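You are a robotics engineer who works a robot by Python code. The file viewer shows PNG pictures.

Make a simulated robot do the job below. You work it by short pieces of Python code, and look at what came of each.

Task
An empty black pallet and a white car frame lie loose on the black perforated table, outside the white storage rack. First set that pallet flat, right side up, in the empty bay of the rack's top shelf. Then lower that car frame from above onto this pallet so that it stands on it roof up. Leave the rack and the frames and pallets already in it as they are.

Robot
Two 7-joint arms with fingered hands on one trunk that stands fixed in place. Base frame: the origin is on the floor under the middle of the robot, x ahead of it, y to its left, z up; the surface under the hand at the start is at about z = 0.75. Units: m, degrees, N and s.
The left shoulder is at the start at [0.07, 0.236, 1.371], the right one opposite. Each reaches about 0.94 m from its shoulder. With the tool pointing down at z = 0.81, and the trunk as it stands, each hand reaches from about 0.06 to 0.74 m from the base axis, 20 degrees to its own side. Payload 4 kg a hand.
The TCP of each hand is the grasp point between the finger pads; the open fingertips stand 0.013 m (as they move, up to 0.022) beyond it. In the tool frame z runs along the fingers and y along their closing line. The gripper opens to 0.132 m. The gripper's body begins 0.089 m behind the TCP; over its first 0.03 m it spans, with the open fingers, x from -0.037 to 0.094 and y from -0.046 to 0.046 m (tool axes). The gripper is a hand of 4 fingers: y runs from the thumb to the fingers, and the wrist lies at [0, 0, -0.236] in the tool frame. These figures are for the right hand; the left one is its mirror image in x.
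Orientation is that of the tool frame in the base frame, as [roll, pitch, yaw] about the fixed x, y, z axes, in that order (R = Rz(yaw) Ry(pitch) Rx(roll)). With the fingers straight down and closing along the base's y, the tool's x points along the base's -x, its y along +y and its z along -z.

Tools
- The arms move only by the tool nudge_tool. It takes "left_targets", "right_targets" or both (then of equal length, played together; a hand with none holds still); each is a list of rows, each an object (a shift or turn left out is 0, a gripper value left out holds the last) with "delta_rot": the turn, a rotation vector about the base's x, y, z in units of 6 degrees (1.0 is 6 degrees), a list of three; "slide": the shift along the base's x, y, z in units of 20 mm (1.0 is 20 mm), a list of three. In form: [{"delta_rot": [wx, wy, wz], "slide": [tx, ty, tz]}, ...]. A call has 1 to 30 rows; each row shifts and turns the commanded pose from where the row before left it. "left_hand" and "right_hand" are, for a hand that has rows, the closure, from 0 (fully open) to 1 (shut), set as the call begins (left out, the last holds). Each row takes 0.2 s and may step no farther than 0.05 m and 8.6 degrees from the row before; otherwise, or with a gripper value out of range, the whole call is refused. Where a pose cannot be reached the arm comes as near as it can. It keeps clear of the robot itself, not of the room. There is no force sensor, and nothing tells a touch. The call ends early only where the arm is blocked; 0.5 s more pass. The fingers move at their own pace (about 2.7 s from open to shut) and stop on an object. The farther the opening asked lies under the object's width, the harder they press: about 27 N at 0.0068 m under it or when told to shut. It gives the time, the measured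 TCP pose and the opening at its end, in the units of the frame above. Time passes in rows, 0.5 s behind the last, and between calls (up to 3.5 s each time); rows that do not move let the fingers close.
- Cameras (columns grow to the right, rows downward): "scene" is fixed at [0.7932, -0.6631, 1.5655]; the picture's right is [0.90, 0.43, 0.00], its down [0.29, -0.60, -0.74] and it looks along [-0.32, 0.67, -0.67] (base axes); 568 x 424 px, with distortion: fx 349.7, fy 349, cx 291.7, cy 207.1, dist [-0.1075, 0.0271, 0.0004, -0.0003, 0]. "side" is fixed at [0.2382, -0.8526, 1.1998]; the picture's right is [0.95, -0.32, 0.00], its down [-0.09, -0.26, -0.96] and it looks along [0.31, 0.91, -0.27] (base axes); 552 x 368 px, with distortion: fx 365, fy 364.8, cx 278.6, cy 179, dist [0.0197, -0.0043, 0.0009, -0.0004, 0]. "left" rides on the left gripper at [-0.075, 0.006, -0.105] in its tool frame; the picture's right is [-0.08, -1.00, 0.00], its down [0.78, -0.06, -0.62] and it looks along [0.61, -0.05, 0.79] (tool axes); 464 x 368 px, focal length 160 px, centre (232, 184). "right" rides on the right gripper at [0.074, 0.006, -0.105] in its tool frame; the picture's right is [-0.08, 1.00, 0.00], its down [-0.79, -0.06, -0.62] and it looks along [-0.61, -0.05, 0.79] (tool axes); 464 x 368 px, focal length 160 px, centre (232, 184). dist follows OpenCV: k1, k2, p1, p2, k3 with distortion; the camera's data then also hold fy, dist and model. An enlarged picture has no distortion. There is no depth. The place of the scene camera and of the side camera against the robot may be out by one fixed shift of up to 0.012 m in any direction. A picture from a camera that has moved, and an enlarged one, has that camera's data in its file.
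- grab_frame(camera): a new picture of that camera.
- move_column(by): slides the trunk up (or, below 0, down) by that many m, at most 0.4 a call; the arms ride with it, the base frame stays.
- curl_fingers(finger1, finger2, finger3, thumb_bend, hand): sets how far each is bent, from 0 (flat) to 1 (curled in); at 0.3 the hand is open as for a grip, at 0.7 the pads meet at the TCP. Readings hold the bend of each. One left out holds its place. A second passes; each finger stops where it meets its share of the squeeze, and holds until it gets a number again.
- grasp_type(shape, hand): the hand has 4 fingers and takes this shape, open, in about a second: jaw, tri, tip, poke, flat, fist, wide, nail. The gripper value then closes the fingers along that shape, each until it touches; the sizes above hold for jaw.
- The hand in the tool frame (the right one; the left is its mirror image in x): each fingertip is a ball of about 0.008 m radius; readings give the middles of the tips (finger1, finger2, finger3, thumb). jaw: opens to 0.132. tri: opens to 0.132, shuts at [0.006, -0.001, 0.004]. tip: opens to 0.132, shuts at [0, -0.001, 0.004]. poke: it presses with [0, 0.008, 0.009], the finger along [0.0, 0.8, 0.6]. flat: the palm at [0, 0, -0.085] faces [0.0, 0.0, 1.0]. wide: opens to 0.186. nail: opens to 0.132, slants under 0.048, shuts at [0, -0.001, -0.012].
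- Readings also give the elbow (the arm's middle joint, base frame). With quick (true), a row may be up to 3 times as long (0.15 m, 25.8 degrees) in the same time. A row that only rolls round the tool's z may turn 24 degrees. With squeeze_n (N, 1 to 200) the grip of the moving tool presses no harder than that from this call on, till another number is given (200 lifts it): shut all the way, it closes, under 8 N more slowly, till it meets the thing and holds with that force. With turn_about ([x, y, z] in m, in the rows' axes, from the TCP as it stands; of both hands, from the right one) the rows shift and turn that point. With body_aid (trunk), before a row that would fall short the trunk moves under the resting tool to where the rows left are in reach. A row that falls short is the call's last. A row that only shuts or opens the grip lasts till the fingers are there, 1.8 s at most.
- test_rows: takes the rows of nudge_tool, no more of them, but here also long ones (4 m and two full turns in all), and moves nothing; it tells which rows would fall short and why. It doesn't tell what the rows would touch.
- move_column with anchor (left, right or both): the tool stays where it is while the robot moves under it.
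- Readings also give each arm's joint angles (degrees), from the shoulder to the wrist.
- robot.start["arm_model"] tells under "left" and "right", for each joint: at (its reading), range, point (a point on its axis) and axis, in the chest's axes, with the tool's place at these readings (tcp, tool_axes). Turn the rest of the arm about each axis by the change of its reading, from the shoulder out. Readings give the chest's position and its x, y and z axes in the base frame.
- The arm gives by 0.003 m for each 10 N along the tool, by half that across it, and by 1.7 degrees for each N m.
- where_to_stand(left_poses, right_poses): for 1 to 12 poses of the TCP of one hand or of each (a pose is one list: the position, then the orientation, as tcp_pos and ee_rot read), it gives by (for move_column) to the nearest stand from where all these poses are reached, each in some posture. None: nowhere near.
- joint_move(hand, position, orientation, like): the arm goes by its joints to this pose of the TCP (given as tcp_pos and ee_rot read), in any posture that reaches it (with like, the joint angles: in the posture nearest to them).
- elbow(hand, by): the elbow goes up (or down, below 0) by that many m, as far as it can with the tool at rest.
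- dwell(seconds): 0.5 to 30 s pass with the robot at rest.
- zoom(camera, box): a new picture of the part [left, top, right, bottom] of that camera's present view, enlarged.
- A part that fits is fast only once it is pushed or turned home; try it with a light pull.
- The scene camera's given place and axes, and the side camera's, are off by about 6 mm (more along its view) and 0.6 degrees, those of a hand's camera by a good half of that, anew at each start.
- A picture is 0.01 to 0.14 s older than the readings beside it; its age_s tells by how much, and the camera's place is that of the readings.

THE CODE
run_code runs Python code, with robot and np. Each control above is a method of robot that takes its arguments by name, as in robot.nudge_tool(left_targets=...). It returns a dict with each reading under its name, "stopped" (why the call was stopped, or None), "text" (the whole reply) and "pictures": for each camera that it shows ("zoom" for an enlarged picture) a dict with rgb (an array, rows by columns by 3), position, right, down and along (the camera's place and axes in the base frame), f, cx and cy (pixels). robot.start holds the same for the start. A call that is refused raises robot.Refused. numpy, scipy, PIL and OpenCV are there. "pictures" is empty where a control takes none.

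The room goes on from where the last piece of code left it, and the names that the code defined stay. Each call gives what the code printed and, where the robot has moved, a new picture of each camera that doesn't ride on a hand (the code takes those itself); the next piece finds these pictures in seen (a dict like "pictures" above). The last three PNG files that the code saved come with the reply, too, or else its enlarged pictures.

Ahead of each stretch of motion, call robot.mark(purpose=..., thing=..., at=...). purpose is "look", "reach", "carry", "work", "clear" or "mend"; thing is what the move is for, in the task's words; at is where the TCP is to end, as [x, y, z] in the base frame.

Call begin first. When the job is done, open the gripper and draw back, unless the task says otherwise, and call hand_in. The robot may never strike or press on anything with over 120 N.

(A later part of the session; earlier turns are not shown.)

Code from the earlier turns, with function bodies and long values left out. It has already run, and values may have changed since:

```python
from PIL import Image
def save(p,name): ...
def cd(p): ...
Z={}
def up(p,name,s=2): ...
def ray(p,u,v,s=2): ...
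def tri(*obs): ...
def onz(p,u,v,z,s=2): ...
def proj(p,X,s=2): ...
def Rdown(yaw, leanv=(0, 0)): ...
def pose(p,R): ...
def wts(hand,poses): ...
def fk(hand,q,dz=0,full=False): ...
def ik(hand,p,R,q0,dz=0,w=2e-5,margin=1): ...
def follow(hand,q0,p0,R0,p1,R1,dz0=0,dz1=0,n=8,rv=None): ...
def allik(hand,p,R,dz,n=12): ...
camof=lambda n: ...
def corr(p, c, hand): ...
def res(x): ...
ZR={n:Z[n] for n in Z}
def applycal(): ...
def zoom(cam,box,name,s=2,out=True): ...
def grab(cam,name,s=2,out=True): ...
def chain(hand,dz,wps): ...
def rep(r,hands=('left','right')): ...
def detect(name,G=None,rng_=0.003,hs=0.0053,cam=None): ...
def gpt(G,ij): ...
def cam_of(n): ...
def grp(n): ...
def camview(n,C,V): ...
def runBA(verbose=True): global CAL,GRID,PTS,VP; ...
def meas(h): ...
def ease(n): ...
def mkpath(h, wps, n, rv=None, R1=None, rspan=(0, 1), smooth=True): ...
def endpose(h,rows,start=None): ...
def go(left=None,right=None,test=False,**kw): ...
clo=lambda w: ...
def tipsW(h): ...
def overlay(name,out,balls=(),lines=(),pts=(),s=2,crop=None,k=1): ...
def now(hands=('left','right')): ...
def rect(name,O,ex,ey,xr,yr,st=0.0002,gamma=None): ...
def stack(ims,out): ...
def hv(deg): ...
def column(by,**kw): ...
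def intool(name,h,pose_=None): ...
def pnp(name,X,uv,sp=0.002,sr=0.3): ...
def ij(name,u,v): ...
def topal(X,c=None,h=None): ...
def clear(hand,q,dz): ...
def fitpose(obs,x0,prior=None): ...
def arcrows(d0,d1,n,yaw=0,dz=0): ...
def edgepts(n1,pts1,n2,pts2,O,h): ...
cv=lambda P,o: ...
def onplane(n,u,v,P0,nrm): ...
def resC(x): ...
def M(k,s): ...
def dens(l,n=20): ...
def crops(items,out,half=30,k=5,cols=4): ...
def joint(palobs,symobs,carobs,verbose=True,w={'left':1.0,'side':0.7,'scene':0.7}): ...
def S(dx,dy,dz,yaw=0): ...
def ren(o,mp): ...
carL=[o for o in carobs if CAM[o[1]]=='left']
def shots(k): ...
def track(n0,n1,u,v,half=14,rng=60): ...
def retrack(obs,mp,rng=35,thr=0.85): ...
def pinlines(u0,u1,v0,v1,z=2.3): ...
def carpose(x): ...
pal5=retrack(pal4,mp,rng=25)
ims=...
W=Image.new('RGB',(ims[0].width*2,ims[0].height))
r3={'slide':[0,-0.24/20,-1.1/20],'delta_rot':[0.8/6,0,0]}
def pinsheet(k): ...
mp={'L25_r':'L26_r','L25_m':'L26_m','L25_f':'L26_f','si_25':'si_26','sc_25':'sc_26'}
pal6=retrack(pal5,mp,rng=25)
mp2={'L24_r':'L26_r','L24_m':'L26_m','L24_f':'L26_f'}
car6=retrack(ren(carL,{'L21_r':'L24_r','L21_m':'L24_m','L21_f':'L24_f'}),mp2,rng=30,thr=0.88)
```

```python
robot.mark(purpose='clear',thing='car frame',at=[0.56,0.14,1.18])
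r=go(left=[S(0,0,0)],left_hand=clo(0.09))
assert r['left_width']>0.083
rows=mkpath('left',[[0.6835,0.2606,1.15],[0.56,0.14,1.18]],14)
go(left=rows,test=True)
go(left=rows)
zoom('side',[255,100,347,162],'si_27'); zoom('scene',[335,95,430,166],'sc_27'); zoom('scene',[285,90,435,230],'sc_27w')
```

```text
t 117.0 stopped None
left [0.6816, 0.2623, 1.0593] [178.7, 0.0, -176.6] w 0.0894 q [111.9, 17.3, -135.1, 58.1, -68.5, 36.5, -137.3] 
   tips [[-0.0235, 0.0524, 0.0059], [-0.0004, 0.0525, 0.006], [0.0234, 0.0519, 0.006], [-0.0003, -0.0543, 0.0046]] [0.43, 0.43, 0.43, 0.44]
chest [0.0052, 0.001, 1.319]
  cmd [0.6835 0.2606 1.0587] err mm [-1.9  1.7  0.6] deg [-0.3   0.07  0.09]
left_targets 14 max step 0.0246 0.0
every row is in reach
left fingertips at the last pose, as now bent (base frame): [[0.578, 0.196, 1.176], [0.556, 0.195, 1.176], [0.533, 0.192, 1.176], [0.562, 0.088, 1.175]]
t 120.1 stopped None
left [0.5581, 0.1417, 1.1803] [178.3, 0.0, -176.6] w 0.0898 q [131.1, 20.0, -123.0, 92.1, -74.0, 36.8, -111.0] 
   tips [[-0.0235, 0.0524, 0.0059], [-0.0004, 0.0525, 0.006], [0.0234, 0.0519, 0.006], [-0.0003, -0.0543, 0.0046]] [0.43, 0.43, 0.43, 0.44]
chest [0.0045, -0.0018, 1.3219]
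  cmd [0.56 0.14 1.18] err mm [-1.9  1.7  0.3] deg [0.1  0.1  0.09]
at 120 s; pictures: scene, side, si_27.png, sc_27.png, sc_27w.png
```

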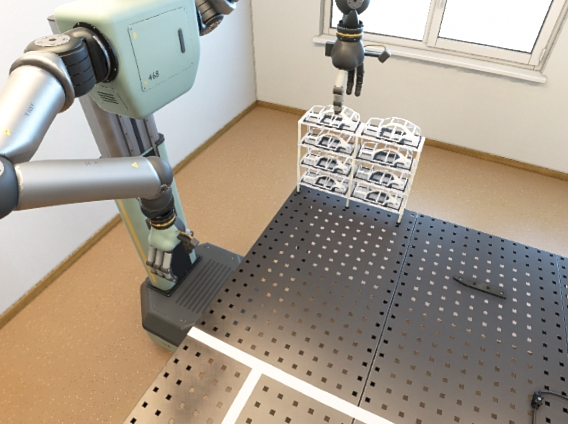

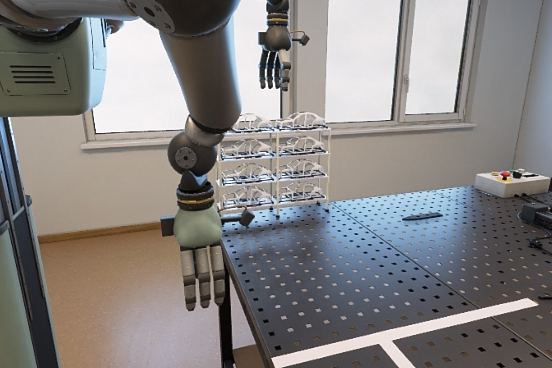

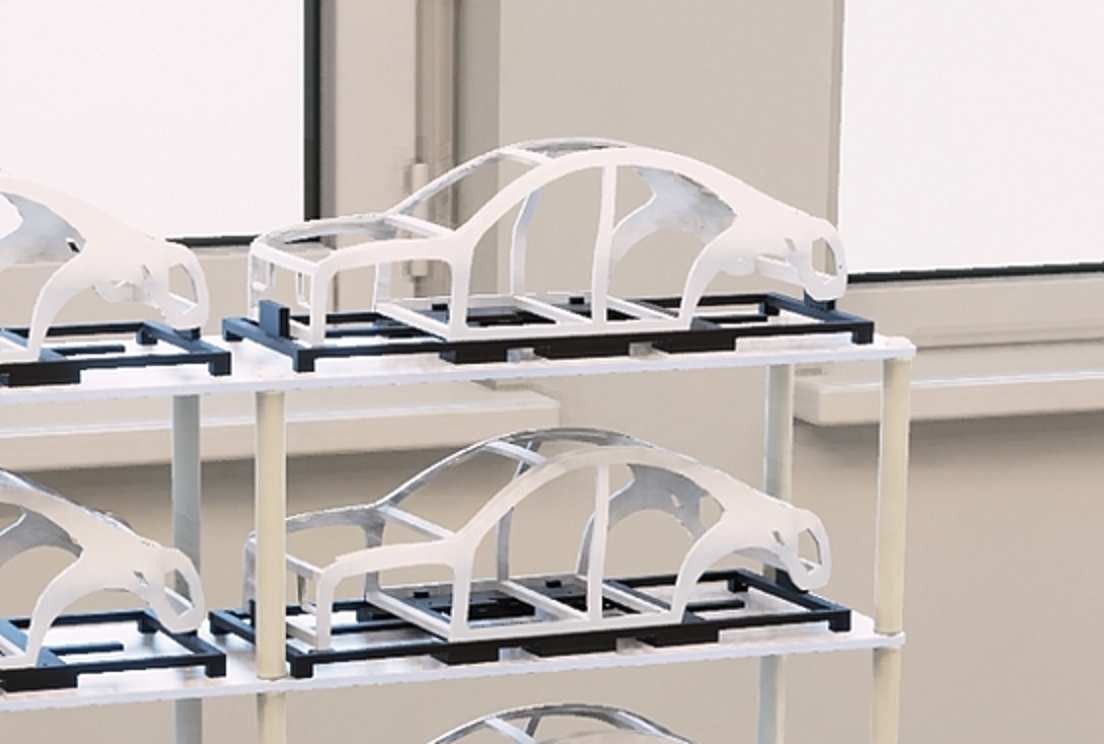

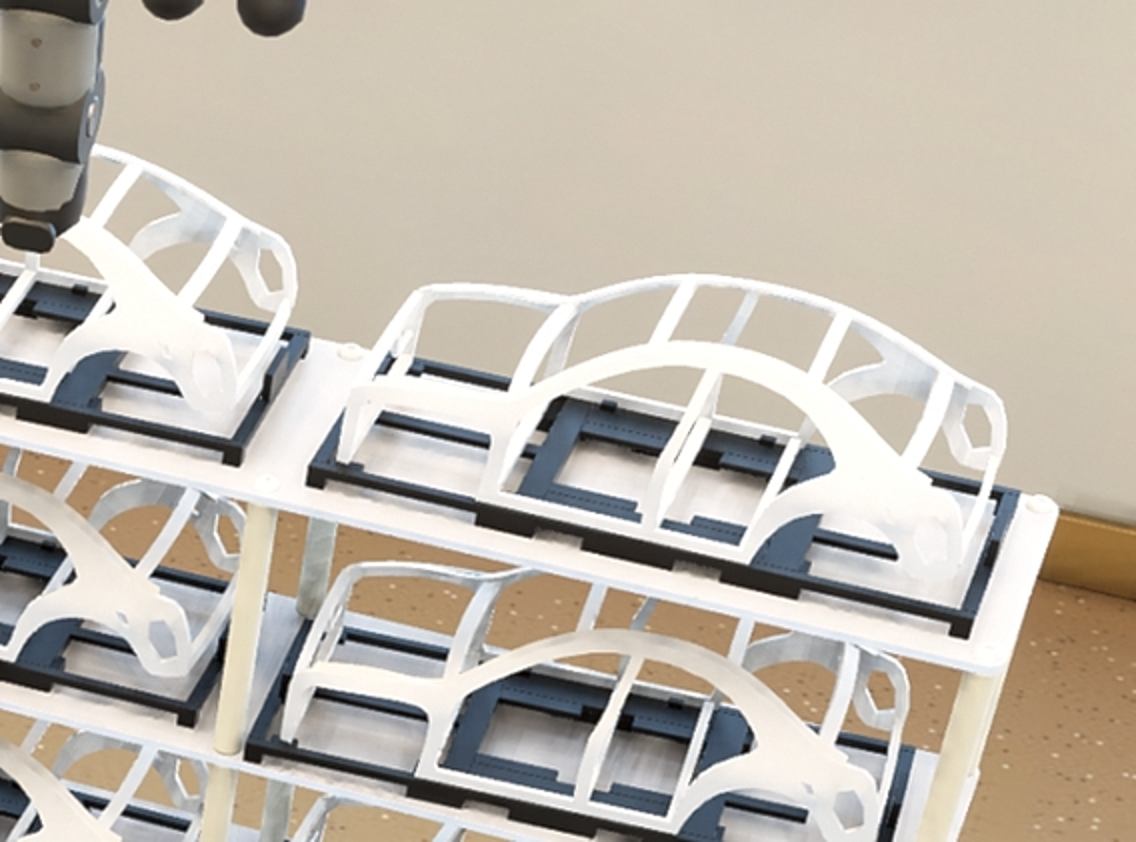

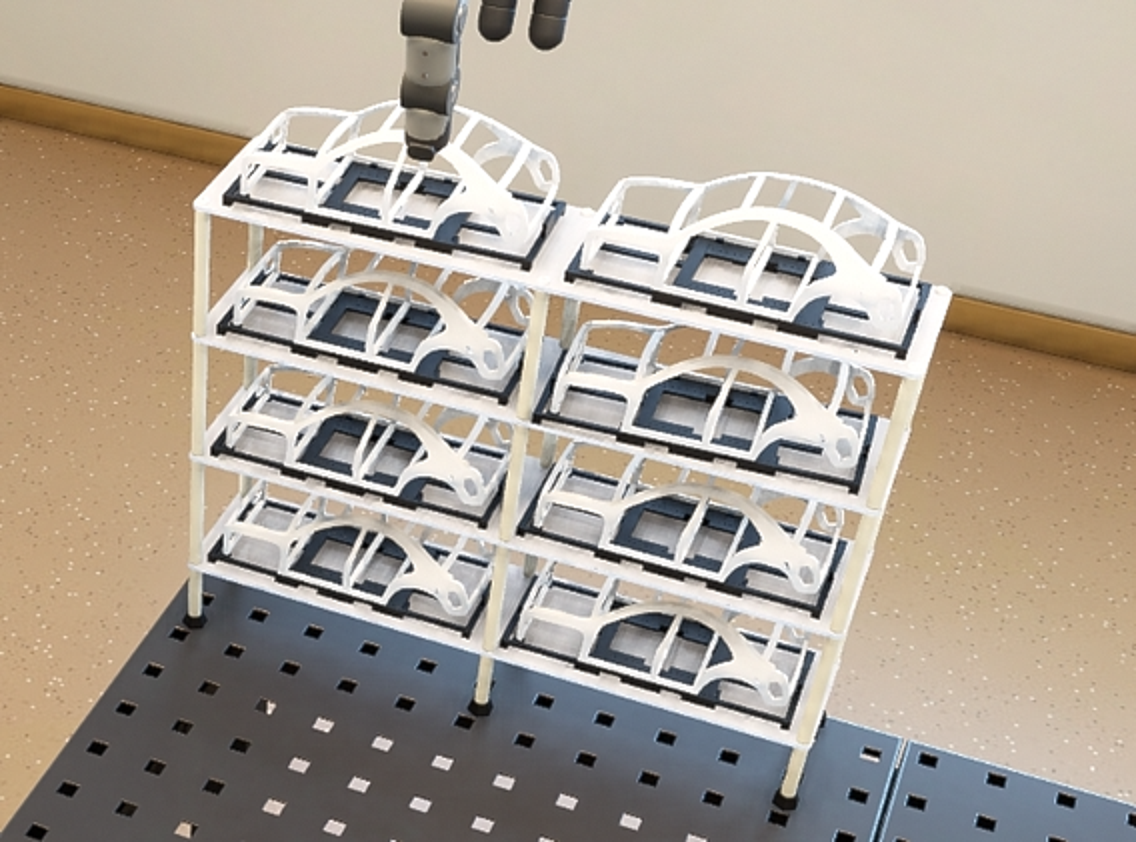

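```python
for lab,n0,n1,u,v in(('frame nose','si_26','si_27',318,335),('frame sill','si_26','si_27',455,334),('frame tail','si_26','si_27',830,290),('frame tail far','sc_26','sc_27',975,455),('frame nose far','sc_26','sc_27',422,295),('pallet FR','sc_b3','sc_27',312,474),('pallet RR','sc_b3','sc_27',968,622),('neighbour top','sc_b3','sc_27',272,285),('neighbour pallet','sc_b3','sc_27',234,452),('frame below','sc_b3','sc_27',420,768),('rack corner','sc_b3','sc_27',1040,505)):
    a,b,c=track(n0,n1,u,v,rng=12); print(lab,'shift px',round(a-u,1),round(b-v,1),round(float(c),2))
zoom('side',[272,104,333,145],'si_27z')
```

```text
frame nose shift px -0.2 -0.1 0.99
frame sill shift px -0.2 -0.5 0.98
frame tail shift px -0.1 -0.4 0.98
frame tail far shift px 0.1 0.3 0.97
frame nose far shift px 0.8 -0.1 0.95
pallet FR shift px -1.4 0.7 0.99
pallet RR shift px -1.7 2.0 0.99
neighbour top shift px 0.1 0.0 1.0
neighbour pallet shift px 0.1 0.0 1.0
frame below shift px 0.0 0.0 1.0
rack corner shift px 0.0 -0.0 1.0
at 120 s; pictures: si_27z.png
```

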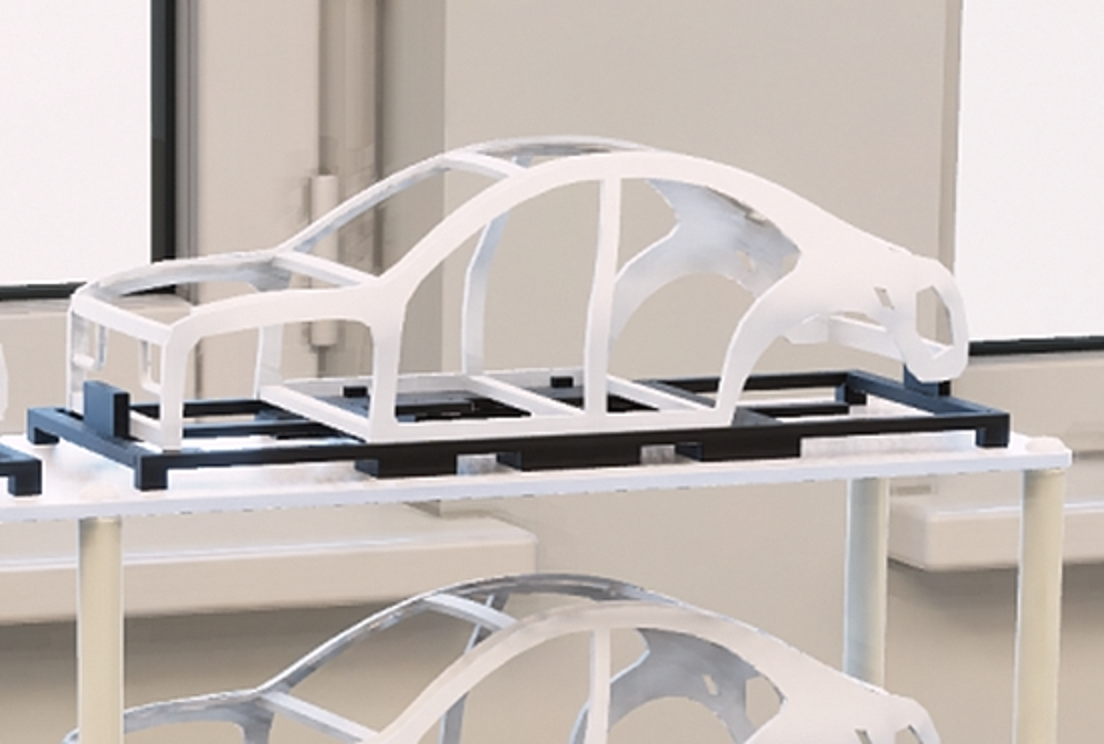

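Request:
hand_in()

```text
Handed in.
```

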